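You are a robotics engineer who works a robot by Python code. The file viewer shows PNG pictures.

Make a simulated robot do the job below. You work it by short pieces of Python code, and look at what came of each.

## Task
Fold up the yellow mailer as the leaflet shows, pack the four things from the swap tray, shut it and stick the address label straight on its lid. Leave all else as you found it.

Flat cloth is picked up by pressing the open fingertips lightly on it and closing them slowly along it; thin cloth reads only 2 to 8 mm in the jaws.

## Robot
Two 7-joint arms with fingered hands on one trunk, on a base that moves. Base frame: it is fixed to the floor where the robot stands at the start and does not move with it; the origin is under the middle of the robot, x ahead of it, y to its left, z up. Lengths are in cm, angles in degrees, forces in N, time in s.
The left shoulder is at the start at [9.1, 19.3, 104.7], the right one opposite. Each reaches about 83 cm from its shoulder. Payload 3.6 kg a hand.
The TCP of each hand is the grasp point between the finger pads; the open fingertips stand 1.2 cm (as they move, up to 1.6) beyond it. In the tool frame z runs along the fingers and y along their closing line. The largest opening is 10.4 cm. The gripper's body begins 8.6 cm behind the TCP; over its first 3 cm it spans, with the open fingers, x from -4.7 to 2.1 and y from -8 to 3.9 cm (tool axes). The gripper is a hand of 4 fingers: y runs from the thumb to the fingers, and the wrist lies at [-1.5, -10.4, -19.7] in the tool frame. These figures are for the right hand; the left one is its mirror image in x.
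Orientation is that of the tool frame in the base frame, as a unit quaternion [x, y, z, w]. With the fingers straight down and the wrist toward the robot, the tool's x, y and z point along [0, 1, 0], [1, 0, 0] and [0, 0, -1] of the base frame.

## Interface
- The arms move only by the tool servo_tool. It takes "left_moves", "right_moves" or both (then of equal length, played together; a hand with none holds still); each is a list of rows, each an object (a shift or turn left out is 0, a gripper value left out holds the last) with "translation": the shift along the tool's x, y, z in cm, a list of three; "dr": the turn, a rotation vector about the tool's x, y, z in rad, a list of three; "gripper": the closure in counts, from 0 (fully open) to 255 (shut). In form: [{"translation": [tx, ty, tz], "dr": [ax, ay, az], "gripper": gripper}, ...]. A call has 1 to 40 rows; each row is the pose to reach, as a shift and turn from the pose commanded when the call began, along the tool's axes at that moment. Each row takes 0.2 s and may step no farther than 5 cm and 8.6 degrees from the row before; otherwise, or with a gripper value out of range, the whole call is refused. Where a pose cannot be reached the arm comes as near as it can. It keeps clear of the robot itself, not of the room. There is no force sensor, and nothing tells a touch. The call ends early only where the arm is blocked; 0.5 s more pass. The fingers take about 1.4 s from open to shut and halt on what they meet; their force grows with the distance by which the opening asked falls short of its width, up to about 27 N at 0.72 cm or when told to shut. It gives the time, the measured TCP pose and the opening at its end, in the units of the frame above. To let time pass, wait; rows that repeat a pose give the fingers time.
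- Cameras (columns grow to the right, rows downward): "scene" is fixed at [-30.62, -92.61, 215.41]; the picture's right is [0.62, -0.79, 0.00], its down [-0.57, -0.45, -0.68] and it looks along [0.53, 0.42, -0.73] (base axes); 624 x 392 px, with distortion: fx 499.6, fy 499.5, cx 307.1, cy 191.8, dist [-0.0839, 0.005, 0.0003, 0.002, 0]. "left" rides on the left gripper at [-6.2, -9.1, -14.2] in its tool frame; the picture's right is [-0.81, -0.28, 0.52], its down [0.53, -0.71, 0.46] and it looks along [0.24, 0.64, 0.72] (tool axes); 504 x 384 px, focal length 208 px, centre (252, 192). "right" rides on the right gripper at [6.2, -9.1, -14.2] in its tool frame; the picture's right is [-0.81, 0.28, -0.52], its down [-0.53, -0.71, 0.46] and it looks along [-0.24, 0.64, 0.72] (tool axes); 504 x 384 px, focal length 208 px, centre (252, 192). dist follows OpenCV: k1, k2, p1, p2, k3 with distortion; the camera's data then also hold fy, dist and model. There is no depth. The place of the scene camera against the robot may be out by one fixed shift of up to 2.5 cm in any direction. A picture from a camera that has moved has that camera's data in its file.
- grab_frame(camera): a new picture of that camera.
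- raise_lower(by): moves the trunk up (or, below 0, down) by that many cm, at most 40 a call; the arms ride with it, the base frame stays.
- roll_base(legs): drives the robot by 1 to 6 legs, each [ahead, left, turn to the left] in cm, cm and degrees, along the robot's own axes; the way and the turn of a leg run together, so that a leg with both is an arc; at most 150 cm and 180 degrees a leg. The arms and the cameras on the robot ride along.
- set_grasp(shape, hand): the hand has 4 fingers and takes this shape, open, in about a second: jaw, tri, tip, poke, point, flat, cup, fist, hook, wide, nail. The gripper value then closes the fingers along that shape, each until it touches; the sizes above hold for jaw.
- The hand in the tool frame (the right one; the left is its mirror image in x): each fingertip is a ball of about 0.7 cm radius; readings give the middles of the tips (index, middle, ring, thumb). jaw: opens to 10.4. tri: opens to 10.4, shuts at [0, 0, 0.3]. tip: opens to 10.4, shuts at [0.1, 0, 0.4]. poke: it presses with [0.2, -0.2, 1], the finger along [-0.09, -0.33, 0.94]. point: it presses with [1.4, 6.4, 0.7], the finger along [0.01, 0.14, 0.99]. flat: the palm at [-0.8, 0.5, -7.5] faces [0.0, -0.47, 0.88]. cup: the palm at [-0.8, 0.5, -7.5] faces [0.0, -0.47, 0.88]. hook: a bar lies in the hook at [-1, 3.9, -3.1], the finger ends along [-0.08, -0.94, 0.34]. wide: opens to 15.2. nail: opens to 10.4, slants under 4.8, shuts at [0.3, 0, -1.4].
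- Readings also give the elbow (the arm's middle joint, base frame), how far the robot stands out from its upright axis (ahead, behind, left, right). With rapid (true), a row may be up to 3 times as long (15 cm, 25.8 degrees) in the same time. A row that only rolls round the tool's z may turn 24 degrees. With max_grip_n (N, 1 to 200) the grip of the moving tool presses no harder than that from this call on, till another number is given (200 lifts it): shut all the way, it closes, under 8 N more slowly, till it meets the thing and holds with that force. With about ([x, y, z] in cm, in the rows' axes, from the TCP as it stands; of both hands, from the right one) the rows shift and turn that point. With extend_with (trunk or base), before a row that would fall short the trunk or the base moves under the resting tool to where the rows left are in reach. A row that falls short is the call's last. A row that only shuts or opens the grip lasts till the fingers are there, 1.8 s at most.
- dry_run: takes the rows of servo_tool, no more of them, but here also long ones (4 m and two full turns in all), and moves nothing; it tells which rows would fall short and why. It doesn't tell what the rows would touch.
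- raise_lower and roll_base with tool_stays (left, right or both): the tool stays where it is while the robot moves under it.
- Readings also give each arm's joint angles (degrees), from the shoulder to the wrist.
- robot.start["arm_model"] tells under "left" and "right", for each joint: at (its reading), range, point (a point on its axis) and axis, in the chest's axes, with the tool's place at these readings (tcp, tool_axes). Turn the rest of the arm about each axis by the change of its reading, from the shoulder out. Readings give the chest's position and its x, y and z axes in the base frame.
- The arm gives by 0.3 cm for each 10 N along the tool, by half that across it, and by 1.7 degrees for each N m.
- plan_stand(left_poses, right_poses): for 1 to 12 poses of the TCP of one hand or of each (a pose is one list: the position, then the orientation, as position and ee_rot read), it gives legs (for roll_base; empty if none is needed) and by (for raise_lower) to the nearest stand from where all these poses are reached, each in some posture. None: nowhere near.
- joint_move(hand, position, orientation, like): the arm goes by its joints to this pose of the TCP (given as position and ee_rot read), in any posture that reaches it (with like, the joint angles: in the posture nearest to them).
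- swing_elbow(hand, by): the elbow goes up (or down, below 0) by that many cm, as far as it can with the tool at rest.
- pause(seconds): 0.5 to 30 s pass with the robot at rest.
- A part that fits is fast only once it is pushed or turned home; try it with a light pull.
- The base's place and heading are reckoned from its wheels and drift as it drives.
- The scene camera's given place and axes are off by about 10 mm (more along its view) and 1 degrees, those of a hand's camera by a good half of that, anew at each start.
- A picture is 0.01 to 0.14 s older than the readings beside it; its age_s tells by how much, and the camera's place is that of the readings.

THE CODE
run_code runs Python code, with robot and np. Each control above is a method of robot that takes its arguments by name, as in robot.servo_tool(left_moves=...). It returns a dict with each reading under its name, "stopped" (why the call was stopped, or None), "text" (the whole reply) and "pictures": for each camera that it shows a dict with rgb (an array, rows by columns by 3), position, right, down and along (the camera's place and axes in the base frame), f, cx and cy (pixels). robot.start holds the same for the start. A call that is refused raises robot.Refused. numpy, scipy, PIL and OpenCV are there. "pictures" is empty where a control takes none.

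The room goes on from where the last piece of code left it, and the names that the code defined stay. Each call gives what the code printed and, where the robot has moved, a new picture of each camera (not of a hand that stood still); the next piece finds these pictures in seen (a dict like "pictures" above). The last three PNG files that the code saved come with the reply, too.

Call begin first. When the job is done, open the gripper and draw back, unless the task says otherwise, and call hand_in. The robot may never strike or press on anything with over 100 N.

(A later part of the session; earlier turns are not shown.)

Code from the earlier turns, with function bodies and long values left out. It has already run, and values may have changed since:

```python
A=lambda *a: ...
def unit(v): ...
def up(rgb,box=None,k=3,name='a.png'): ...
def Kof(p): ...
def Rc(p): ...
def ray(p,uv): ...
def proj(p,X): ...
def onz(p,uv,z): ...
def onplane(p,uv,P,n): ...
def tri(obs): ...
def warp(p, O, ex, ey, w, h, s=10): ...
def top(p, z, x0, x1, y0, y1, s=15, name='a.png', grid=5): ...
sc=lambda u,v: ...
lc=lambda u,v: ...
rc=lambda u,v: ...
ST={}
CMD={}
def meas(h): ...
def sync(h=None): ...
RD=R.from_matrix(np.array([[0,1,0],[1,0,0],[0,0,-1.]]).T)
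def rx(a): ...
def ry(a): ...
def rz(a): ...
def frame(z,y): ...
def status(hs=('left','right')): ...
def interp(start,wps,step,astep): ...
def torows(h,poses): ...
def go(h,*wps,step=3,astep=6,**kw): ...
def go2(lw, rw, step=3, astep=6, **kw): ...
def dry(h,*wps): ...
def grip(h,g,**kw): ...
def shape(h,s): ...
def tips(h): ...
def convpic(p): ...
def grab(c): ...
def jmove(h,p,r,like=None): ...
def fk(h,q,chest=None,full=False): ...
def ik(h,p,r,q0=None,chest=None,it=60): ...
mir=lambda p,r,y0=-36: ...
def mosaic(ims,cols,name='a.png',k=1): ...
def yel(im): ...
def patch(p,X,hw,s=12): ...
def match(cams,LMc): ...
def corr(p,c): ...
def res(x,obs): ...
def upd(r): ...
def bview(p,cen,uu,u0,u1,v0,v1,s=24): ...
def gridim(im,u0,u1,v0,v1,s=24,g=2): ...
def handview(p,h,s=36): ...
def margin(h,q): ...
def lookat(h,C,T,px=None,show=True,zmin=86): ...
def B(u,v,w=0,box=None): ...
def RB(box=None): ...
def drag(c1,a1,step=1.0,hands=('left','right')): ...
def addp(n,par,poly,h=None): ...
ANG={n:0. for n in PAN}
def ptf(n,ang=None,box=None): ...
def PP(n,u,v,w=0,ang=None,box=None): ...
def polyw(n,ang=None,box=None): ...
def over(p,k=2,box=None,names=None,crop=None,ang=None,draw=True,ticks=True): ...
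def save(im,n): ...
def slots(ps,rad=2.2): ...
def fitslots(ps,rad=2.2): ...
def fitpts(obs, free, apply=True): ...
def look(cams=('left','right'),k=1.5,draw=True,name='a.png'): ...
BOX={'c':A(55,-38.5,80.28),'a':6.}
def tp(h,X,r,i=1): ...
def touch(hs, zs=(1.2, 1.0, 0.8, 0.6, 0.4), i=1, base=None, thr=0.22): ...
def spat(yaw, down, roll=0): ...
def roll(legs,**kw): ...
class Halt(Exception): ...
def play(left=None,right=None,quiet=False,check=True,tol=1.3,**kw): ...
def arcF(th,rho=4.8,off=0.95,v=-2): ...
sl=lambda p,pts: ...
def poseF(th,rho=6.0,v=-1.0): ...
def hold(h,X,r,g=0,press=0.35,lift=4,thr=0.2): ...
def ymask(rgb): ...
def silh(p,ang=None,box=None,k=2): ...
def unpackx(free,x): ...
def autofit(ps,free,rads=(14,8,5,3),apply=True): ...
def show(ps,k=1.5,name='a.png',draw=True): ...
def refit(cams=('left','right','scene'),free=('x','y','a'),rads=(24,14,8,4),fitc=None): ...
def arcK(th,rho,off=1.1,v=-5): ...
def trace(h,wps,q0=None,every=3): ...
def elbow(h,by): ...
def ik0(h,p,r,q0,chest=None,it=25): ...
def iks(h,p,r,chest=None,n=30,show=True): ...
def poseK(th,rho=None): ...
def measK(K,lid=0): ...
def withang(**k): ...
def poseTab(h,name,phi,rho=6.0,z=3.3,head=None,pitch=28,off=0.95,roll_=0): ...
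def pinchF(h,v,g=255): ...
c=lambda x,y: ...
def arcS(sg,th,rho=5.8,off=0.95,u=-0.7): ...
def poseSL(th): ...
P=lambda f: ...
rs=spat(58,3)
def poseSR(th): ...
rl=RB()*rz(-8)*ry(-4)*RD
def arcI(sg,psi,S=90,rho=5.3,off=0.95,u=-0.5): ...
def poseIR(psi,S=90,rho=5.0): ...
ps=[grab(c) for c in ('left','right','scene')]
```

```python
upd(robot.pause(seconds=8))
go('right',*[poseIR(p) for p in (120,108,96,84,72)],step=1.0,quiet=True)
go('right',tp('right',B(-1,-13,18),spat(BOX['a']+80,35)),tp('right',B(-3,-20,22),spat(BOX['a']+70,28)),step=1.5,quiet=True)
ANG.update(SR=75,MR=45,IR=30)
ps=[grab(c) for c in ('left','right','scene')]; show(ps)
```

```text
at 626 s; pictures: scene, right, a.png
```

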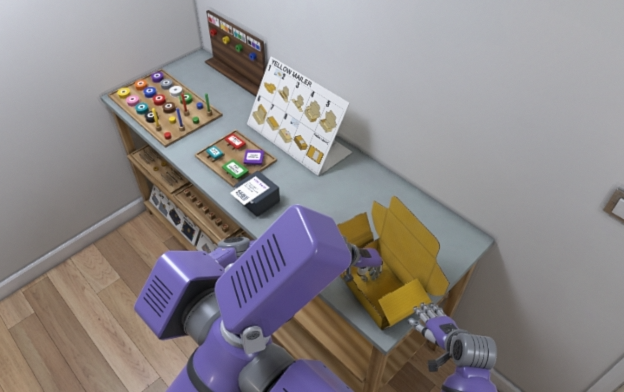

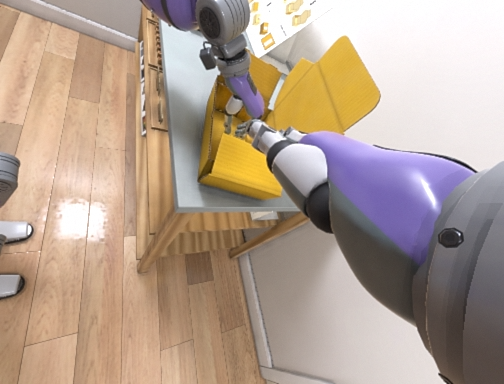

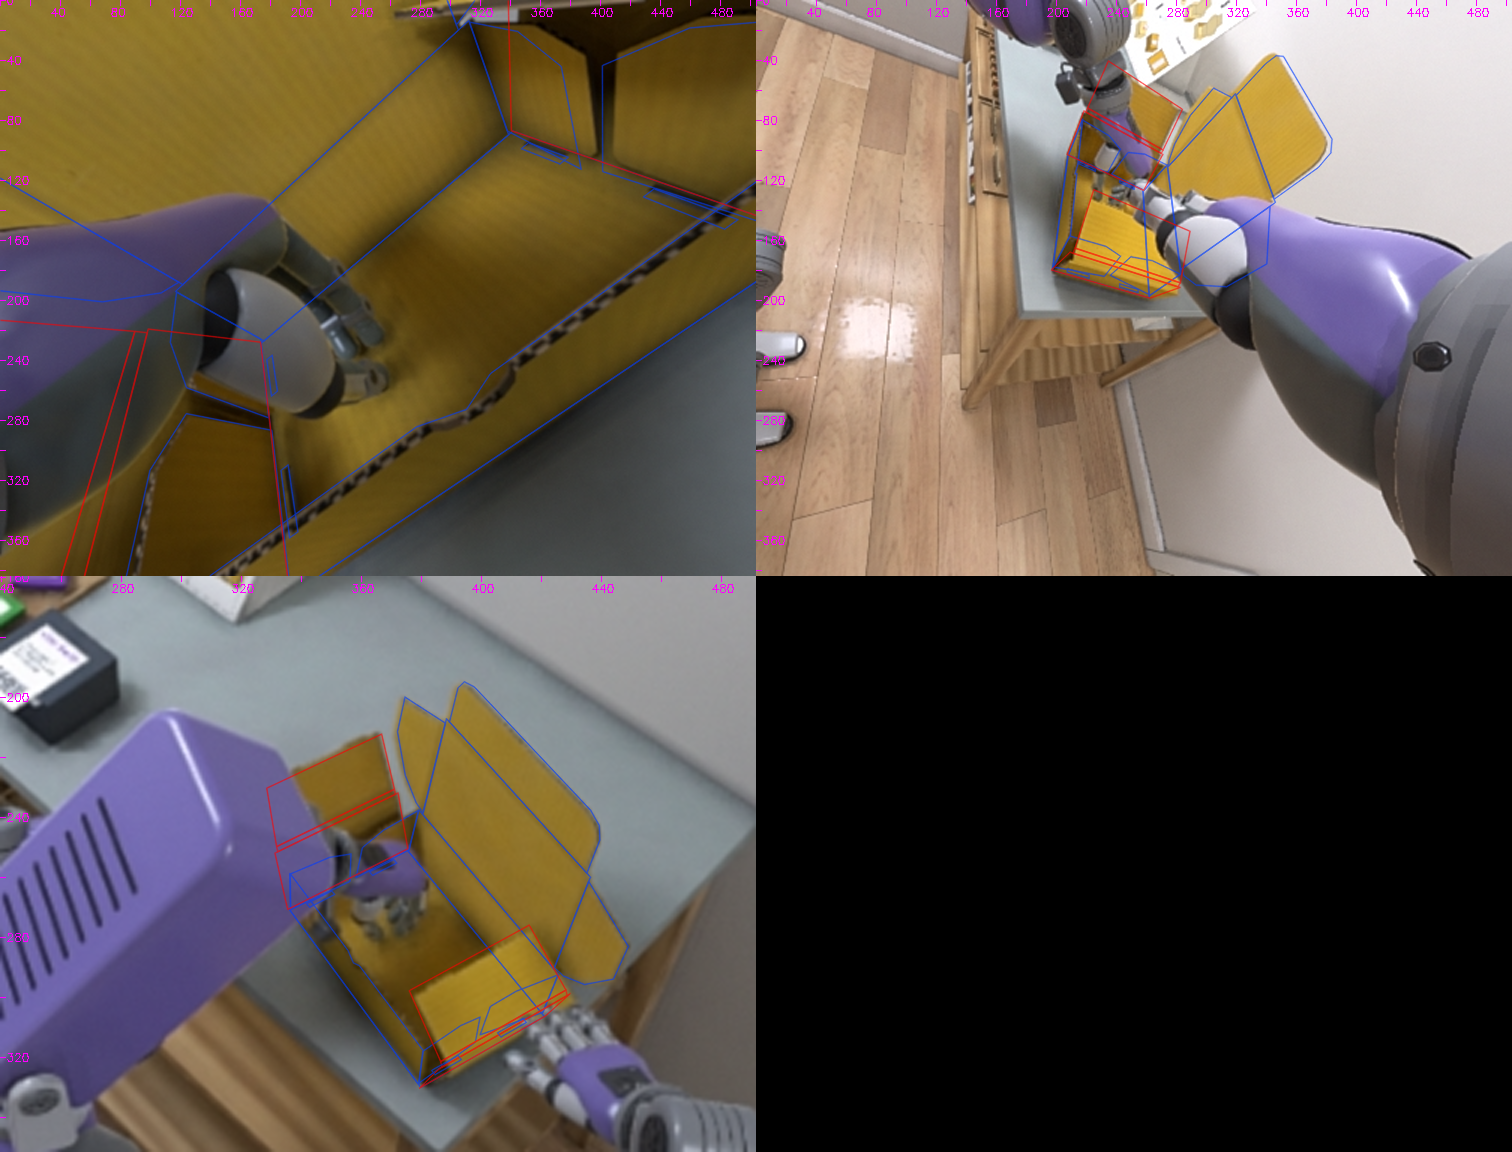

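```python
shape('right','jaw'); upd(robot.pause(seconds=1))
G=lambda o:255*(1-o/10.4)
def rollpose(sg,v,z,o,u=-0.8): return (B(u,sg*v,z),RB()*rz(-90*sg)*RD,G(o))
go('right',rollpose(-1,13,17,7),rollpose(-1,12.8,12.5,7),step=2)
upd(robot.pause(seconds=0.5))
pa=[grab(c) for c in ('left','right')]
go('right',rollpose(-1,12.5,10.6,7),rollpose(-1,10.6,8.7,7),rollpose(-1,10.2,7.3,6.2),rollpose(-1,9.9,6.2,5.2),step=0.4,max_grip_n=20)
ANG.update(SR=88,MR=78,IR=46)
pb=[grab(c) for c in ('left','right')]; show(pa+pb,draw=False); print(tips('right'))
```

```text
right pos [ 51.34 -64.43  92.89] err [-0.09  0.1   0.11] roterr [-0.23  0.01  0.09] w 7.17 q [81.2, 33.8, -35.1, 92.1, 79.0, -88.4, -35.4]
t 631.2 stopped None
right pos [ 52.15 -61.85  86.85] err [ 0.01 -0.13  0.37] roterr [-0.24 -0.1  -0.02] w 3.89 q [76.9, 30.0, -38.2, 87.9, 73.9, -82.0, -38.8]
t 635.9 stopped None
[[ 52.24 -59.33  86.49]
 [ 53.92 -59.42  86.44]
 [ 55.39 -60.11  86.84]
 [ 51.57 -64.34  86.51]]
at 636 s; pictures: scene, right, a.png
```

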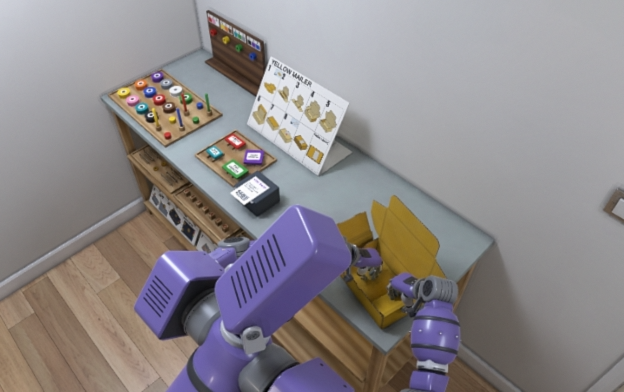

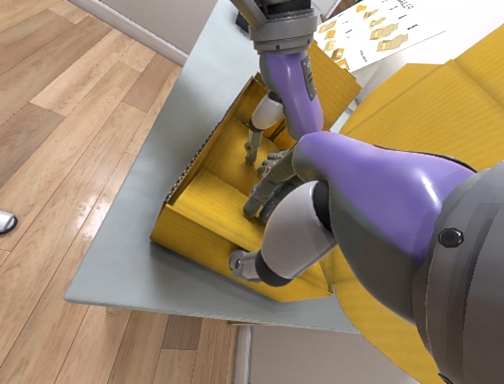

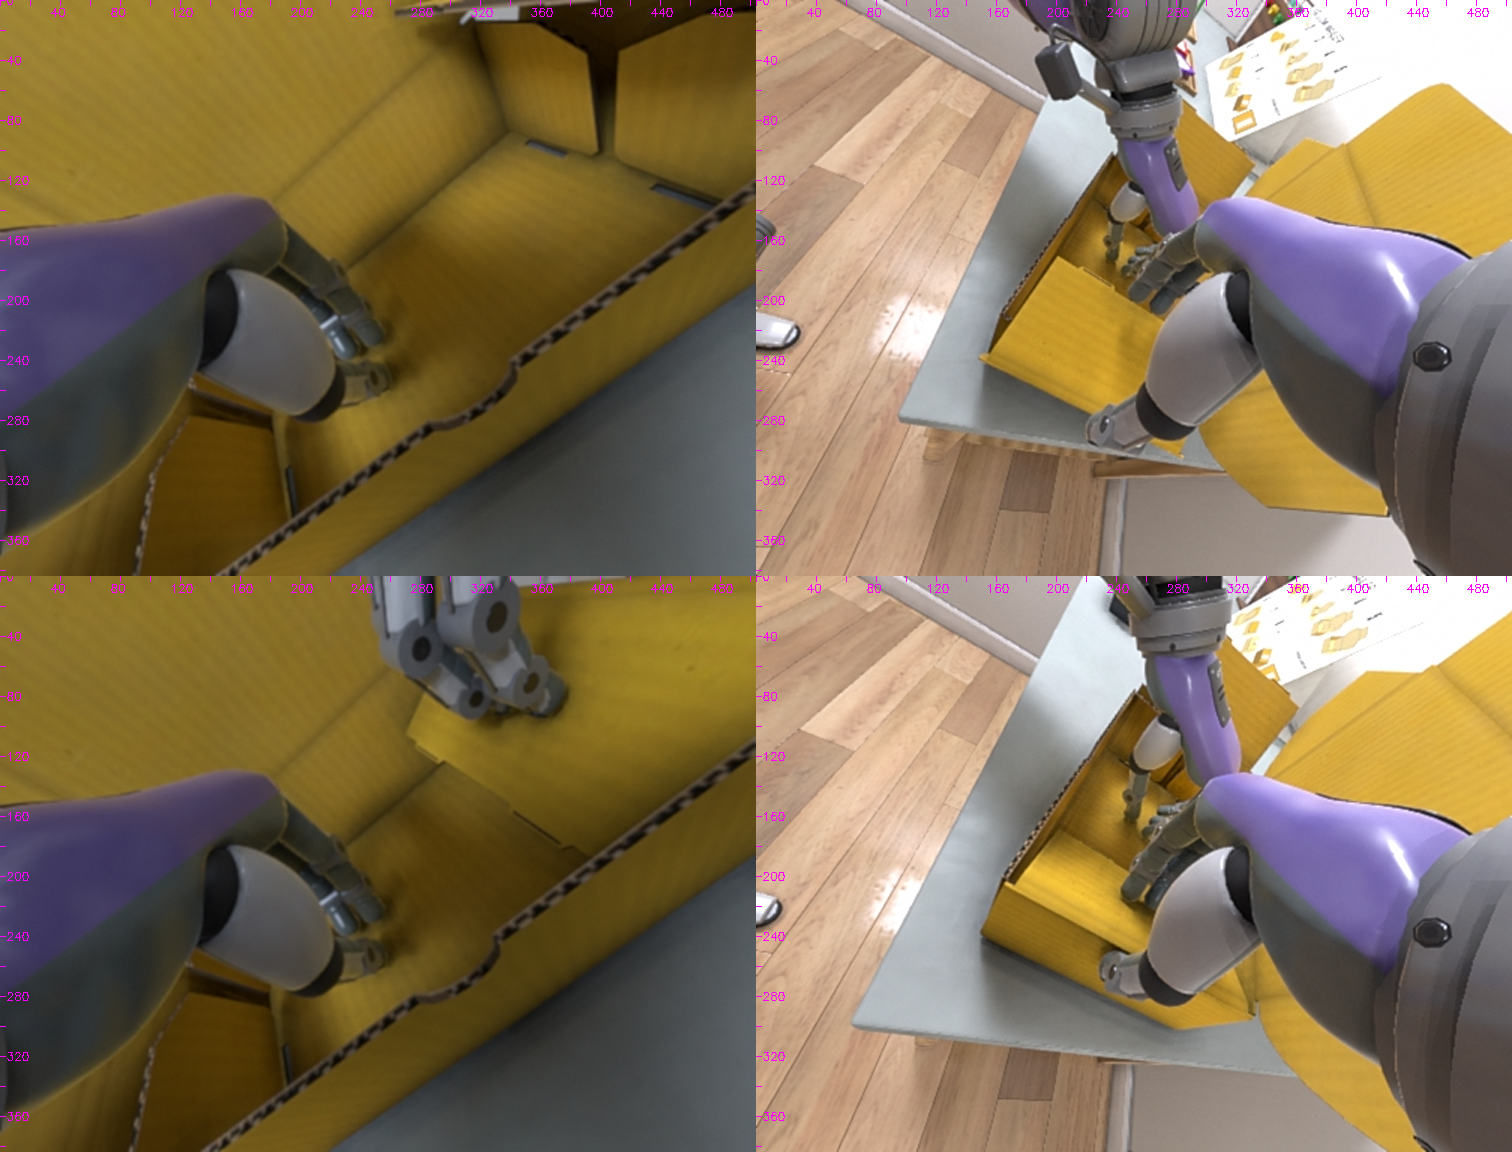

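```python
print(ST['right_fingertips'])
go('right',rollpose(-1,10.3,5.0,4.4),rollpose(-1,10.6,4.2,3.8),step=0.4); print(ST['right_fingertips'])
pa=[grab(c) for c in ('left','right')]
go('right',rollpose(-1,10.9,3.5,3.0),rollpose(-1,11.2,3.0,2.2),step=0.3); print(ST['right_fingertips'])
pb=[grab(c) for c in ('left','right')]; show(pa+pb,draw=False); print(tips('right'))
```

```text
[[0.54, 2.47, 0.35], [-1.11, 2.8, 0.4], [-2.7, 2.49, 0.01], [-0.05, -2.55, 0.35]]
right pos [ 51.99 -62.34  84.54] err [0.02 0.07 0.06] roterr [-0.12 -0.11 -0.02] w 3.53 q [74.4, 30.6, -38.3, 87.4, 73.5, -79.8, -41.0]
t 637.8 stopped None
[[0.54, 2.47, 0.35], [-1.08, 2.52, 0.33], [-2.7, 2.27, 0.03], [-0.04, -2.08, 0.2]]
right pos [ 51.84 -62.73  83.93] err [0.02 0.26 0.65] roterr [-0.03 -0.46 -0.13] w 2.57 q [73.4, 31.1, -38.0, 87.0, 73.8, -79.1, -42.4]
t 639.3 stopped None
[[0.52, 1.83, 0.32], [-1.06, 1.94, 0.29], [-2.66, 1.9, -0.02], [0.03, -1.49, 0.09]]
[[ 51.8  -60.83  83.61]
 [ 53.35 -61.11  83.65]
 [ 54.89 -61.55  83.97]
 [ 51.44 -64.16  83.84]]
at 639 s; pictures: scene, right, a.png
```

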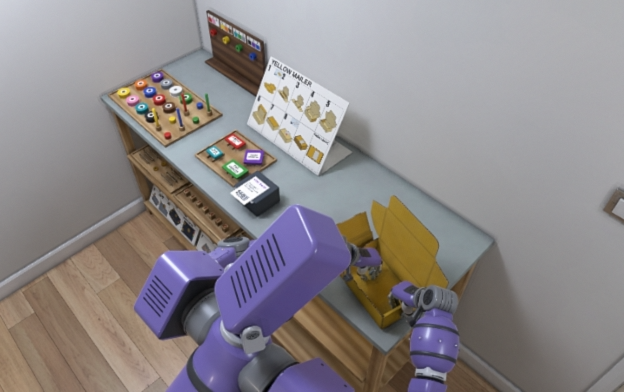

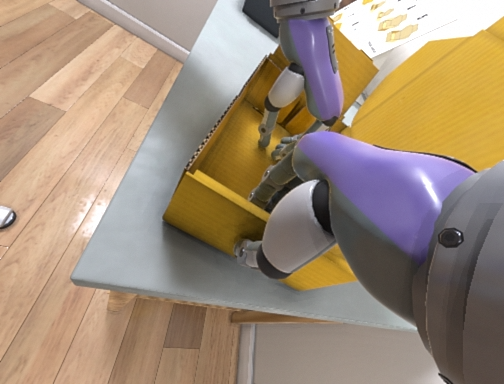

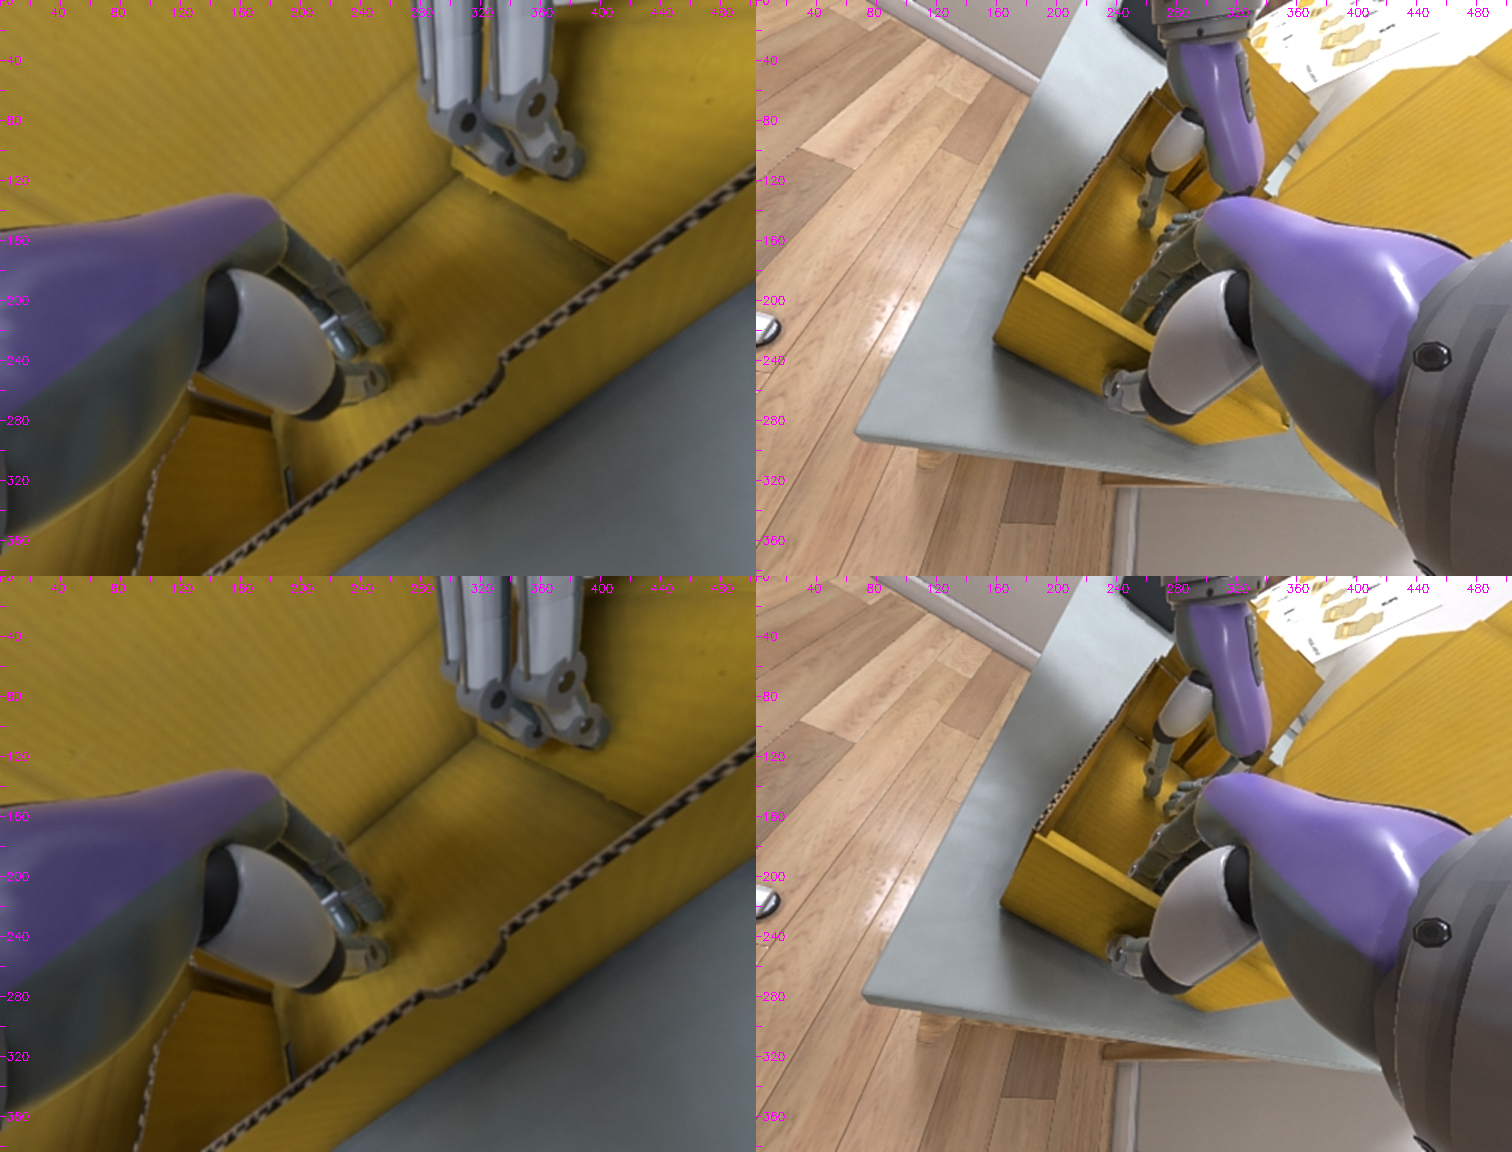

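```python
go('right',(B(-0.8,-11.3,3.7),None),step=0.3)
grip('right',255,max_grip_n=20); upd(robot.pause(seconds=1.0)); print(ST['right_gripper_width'],ST['right_fingertips'])
pb=[grab(c) for c in ('left','right')]; show(pb,draw=False); up(pb[0],(260,40,480,240),5,'b.png')
```

```text
right pos [ 51.65 -63.15  84.03] err [-0.15 -0.07  0.05] roterr [-0.22  0.13  0.11] w 2.44 q [73.5, 31.4, -37.9, 87.4, 73.9, -79.6, -42.0]
t 640.4 stopped None
right pos [ 51.63 -63.2   84.08] err [-0.17 -0.12  0.1 ] roterr [-0.22  0.13  0.11] w 1.92 q [73.5, 31.4, -37.9, 87.4, 74.0, -79.6, -42.1]
t 641.1 stopped None
1.95 [[0.66, 1.59, 0.28], [-1.02, 1.73, 0.34], [-2.64, 1.67, 0.05], [0.01, -1.5, 0.1]]
at 642 s; pictures: scene, right, a.png, b.png
```

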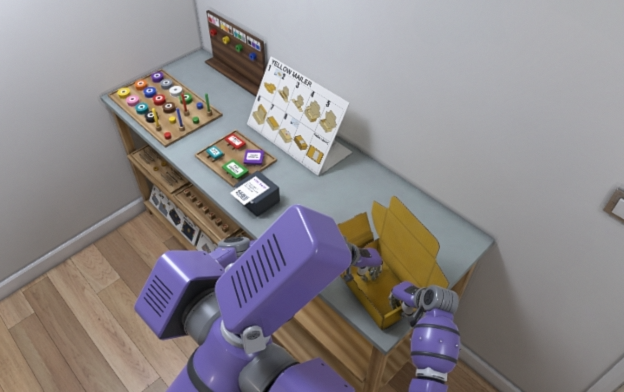

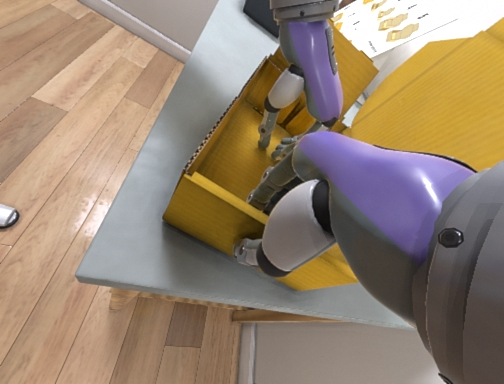

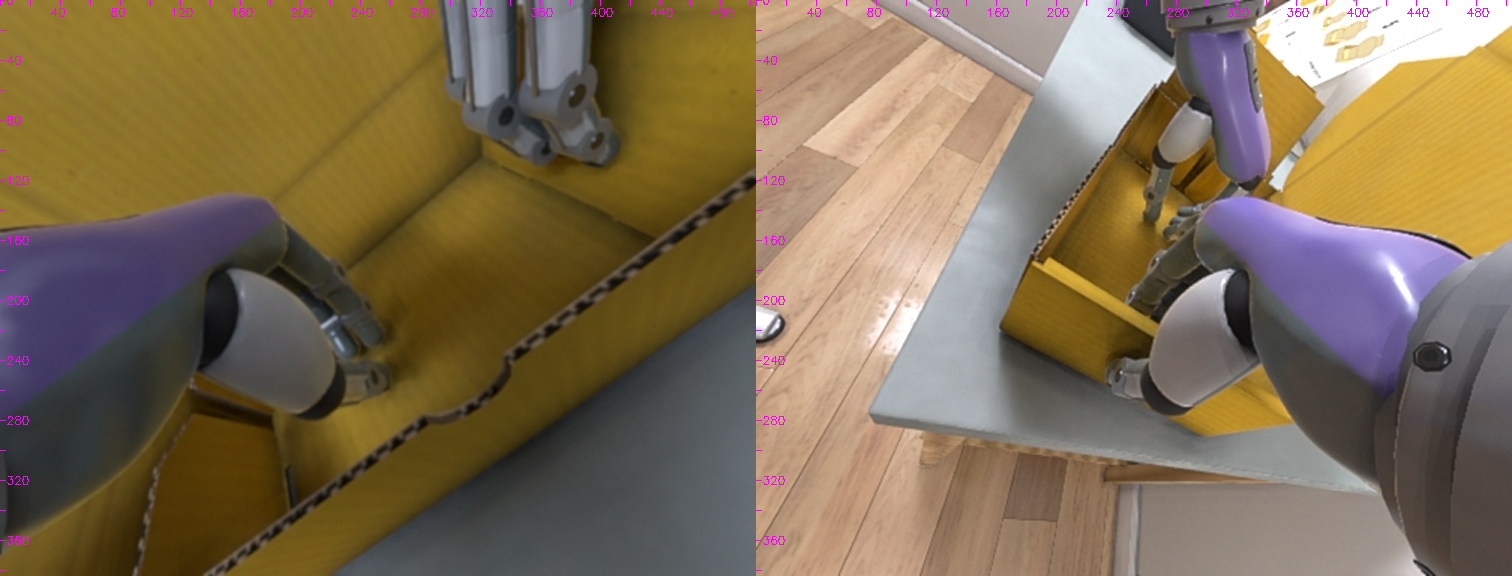

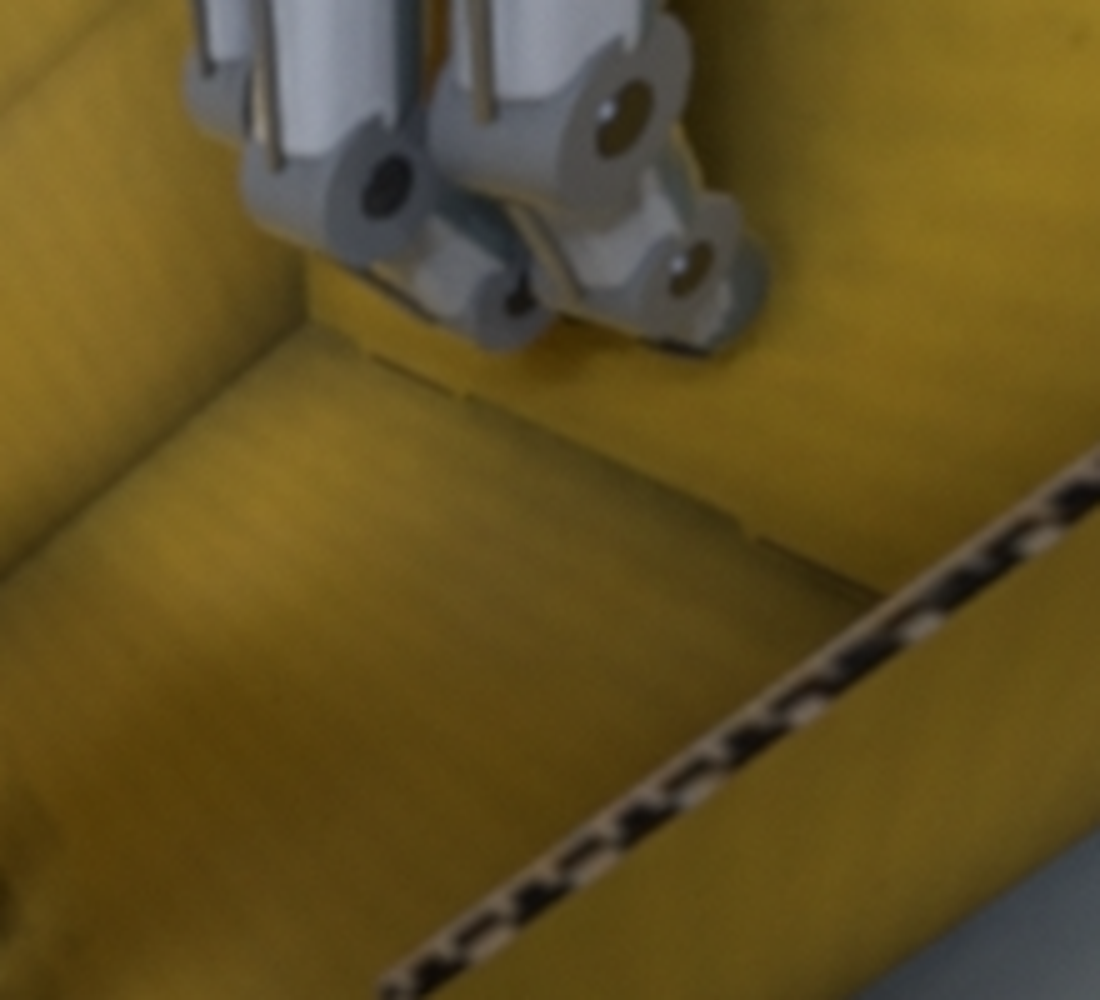

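```python
grip('right',255,max_grip_n=200)
for i in range(3):
    upd(robot.pause(seconds=1.5)); print(ST['right_gripper_width'],ST['right_fingertips'],meas('right')[0]-CMD['right'][0])
pb=[grab(c) for c in ('left','right')]; up(pb[0],(260,40,480,240),5,'b.png')
```

```text
right pos [ 51.62 -63.21  84.08] err [-0.18 -0.13  0.1 ] roterr [-0.11  0.01  0.22] w 1.81 q [73.5, 31.4, -37.9, 87.4, 74.0, -79.6, -42.1]
t 642.6 stopped None
1.69 [[0.58, 1.49, 0.34], [-1.13, 1.59, 0.31], [-2.71, 1.48, -0.16], [-0.02, -1.45, 0.19]] [-0.05  0.01  0.07]
1.62 [[0.59, 1.47, 0.26], [-1.13, 1.59, 0.31], [-2.76, 1.42, -0.1], [-0.02, -1.35, 0.21]] [-0.19 -0.19  0.08]
1.57 [[0.61, 1.28, 0.32], [-1.07, 1.45, 0.21], [-2.76, 1.42, -0.1], [0.06, -1.22, 0.19]] [-0.19 -0.21  0.07]
at 648 s; pictures: scene, right, b.png
```

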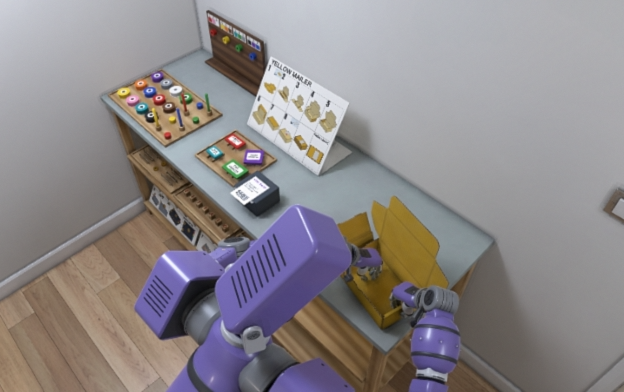

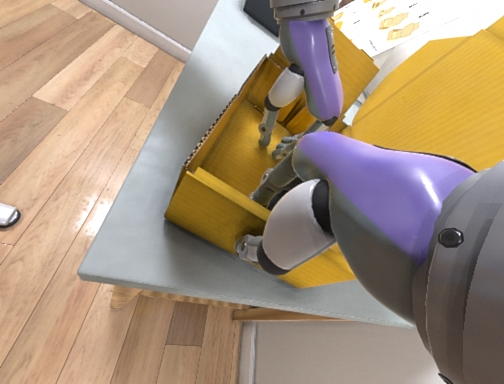

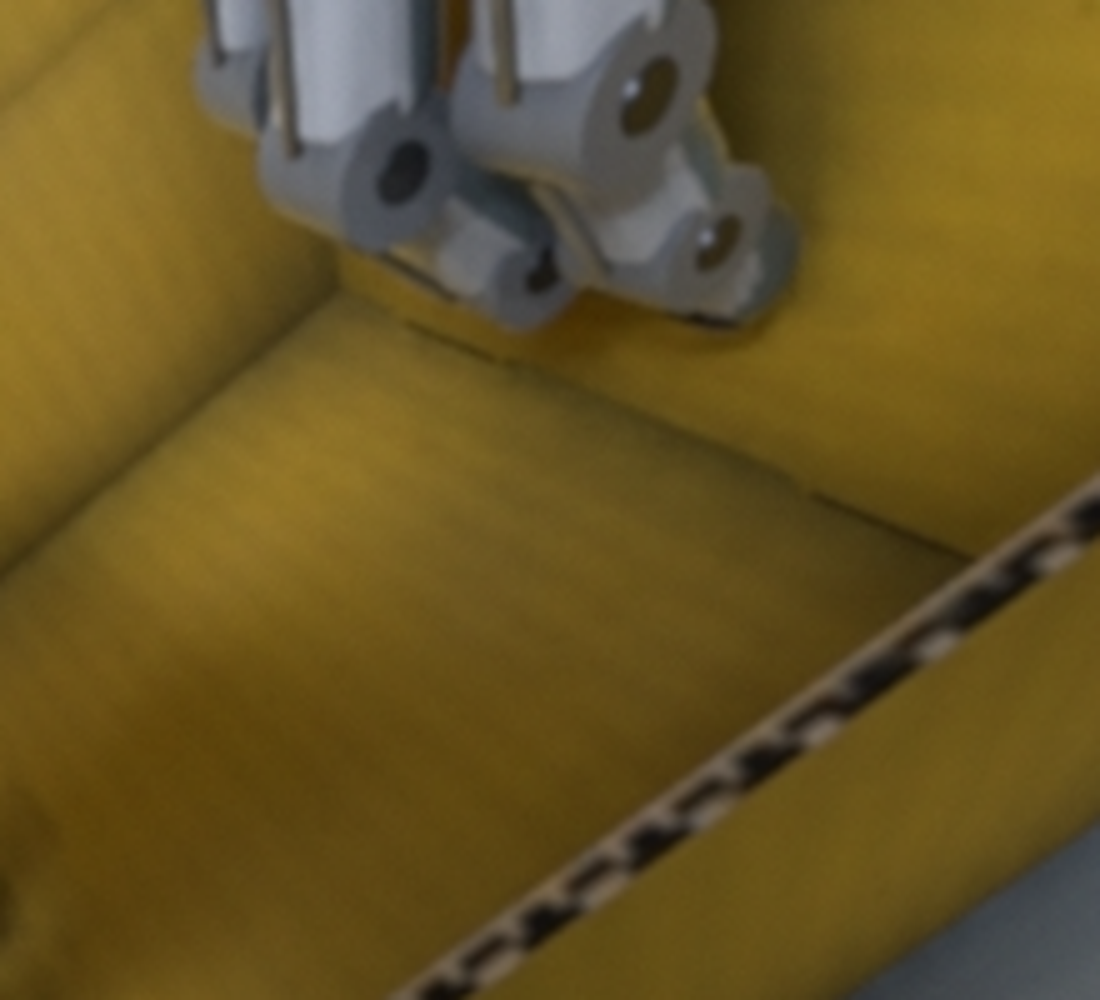

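```python
for v in (11.5,11.7,11.9):
    go('right',(B(-0.8,-v,3.7),None,255),quiet=True); upd(robot.pause(seconds=1.0))
    print(v,ST['right_gripper_width'],ST['right_fingertips'],meas('right')[0]-CMD['right'][0])
pb=[grab(c) for c in ('left','right')]; up(pb[0],(260,40,480,240),5,'b.png')
```

```text
11.5 1.5 [[0.61, 1.28, 0.32], [-1.07, 1.45, 0.21], [-2.76, 1.42, -0.1], [0.06, -1.08, 0.29]] [-0.01 -0.22  0.09]
11.7 1.42 [[0.62, 1.23, 0.35], [-1.15, 1.29, 0.2], [-2.74, 1.27, -0.07], [0.04, -0.9, 0.11]] [-0.15 -0.02 -0.01]
11.9 1.12 [[0.51, 1.1, 0.29], [-1.11, 1.23, 0.19], [-2.55, 1.24, -0.08], [-0.02, -0.72, 0.08]] [-0.04  0.05 -0.12]
at 654 s; pictures: scene, right, b.png
```

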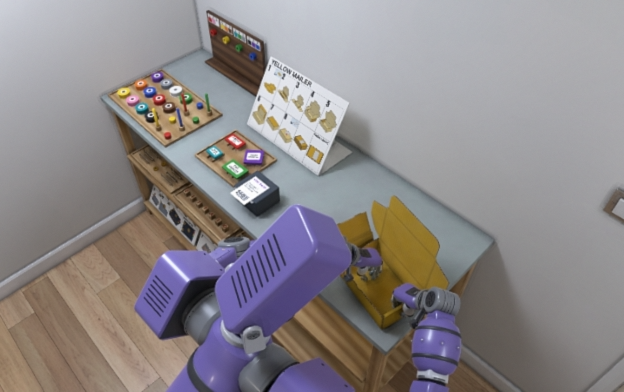

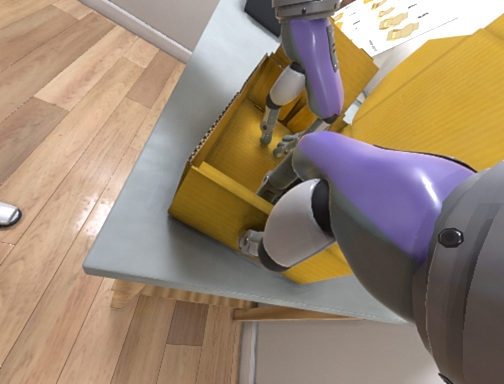

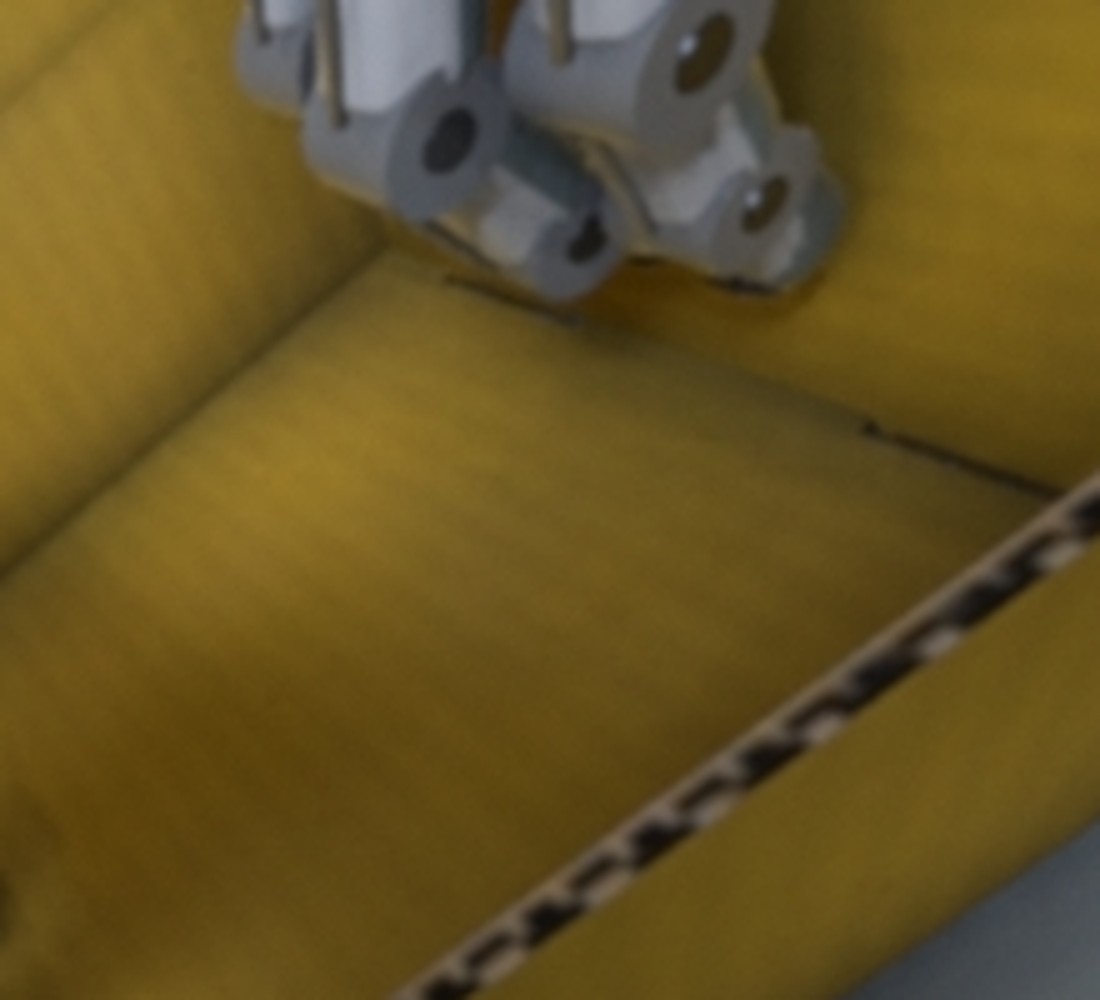

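```python
for v in (12.1,):
    go('right',(B(-0.8,-v,3.6),None,255),quiet=True); upd(robot.pause(seconds=2.0))
    print(v,ST['right_gripper_width'],ST['right_fingertips'],meas('right')[0]-CMD['right'][0])
pa=grab('left')
go('right',(B(-0.8,-11.7,3.55),None,255),quiet=True); upd(robot.pause(seconds=6.0))
print(ST['right_gripper_width'],ST['right_fingertips'],meas('right')[0]-CMD['right'][0])
go('right',(None,None,G(2.2)),(None,None,G(4.5)),quiet=True); upd(robot.pause(seconds=1.0))
go('right',(B(-0.8,-11.7,13),None),step=1.5,quiet=True)
pb=[grab(c) for c in ('left','right','scene')]
ANG.update(SR=90,MR=90,IR=90,FtR=90,KtR=90)
mosaic([over(p,3.4,crop=(280,0,504,200),draw=False) for p in (pa,pb[0])],2,'b.png'); show(pb)
```

```text
12.1 0.96 [[0.75, 1.14, 0.43], [-1.14, 1.22, 0.34], [-2.55, 1.24, -0.08], [0.07, -0.72, 0.1]] [-0.02  0.06  0.12]
0.99 [[0.62, 0.96, 0.32], [-1.12, 1.04, 0.12], [-2.64, 1.22, -0.08], [0.06, -0.8, 0.1]] [-0.1  -0.15  0.14]
at 668 s; pictures: scene, right, b.png, a.png
```

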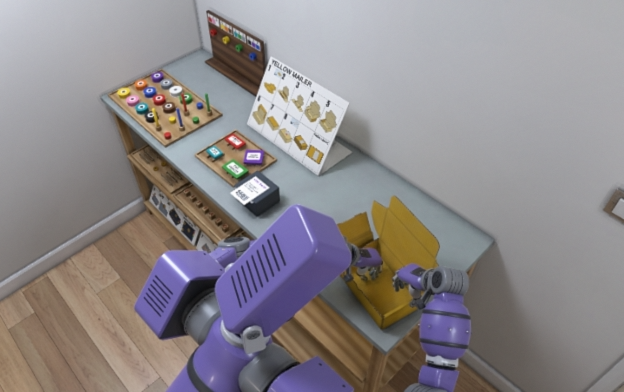

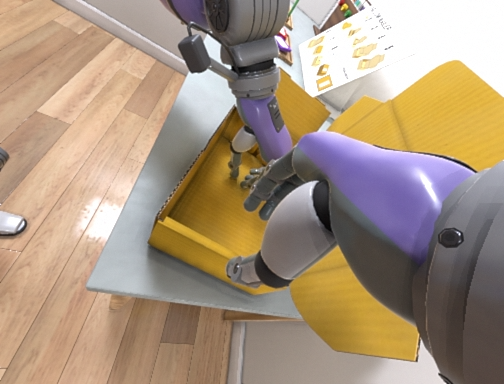

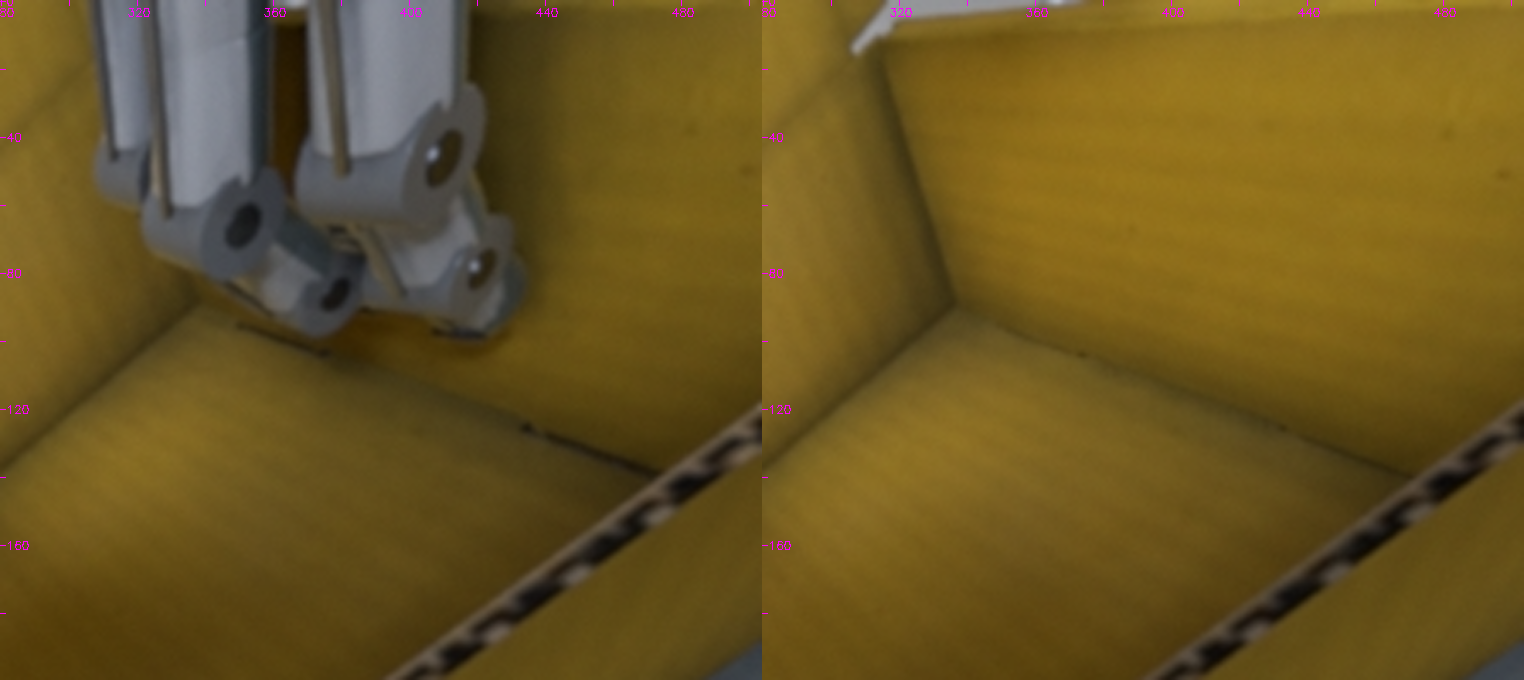

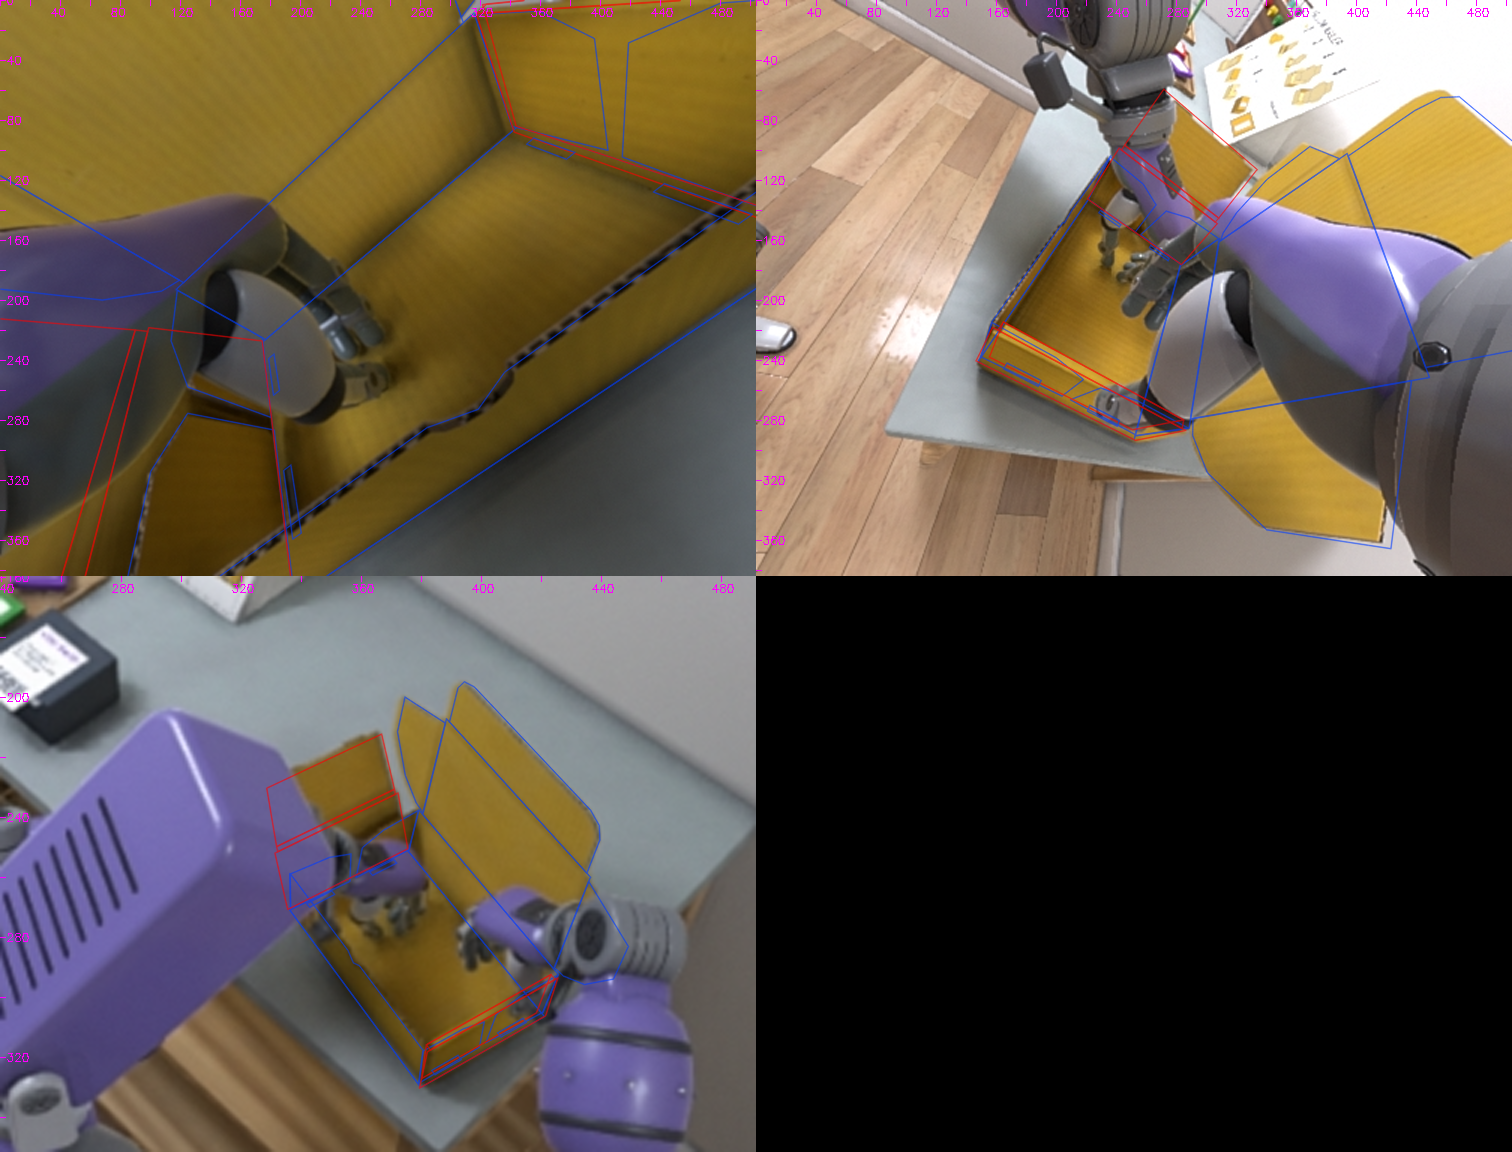

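```python
go('left',(CMD['left'][0]+A(0,0,12),None),(B(-10,10,20),None),(A(42,-22,102),rz(-30)*RD),quiet=True)
go('right',rollpose(-1,11.85,4.5,4.5),step=1.5,quiet=True)
grip('right',255,max_grip_n=200,quiet=True); upd(robot.pause(seconds=0.5)); print(ST['right_gripper_width'])
go('right',(CMD['right'][0]+A(0,0,0.1),None),quiet=True)
drag((54,-47),-2,step=0.8,hands=('right',))
ps=refit(); show(ps)
```

```text
0.31
right pos [ 52.75 -58.8   84.92] err [-0.04  0.01  0.04] roterr [-0.01  0.23 -0.2 ] w 0.27 q [79.8, 23.4, -40.8, 77.7, 76.6, -84.5, -52.7]
t 678.6 stopped None
{'x': 55.62, 'y': -47.5, 'a': -8.84} n 327 med 0.82 {}
at 679 s; pictures: scene, right, left, a.png
```

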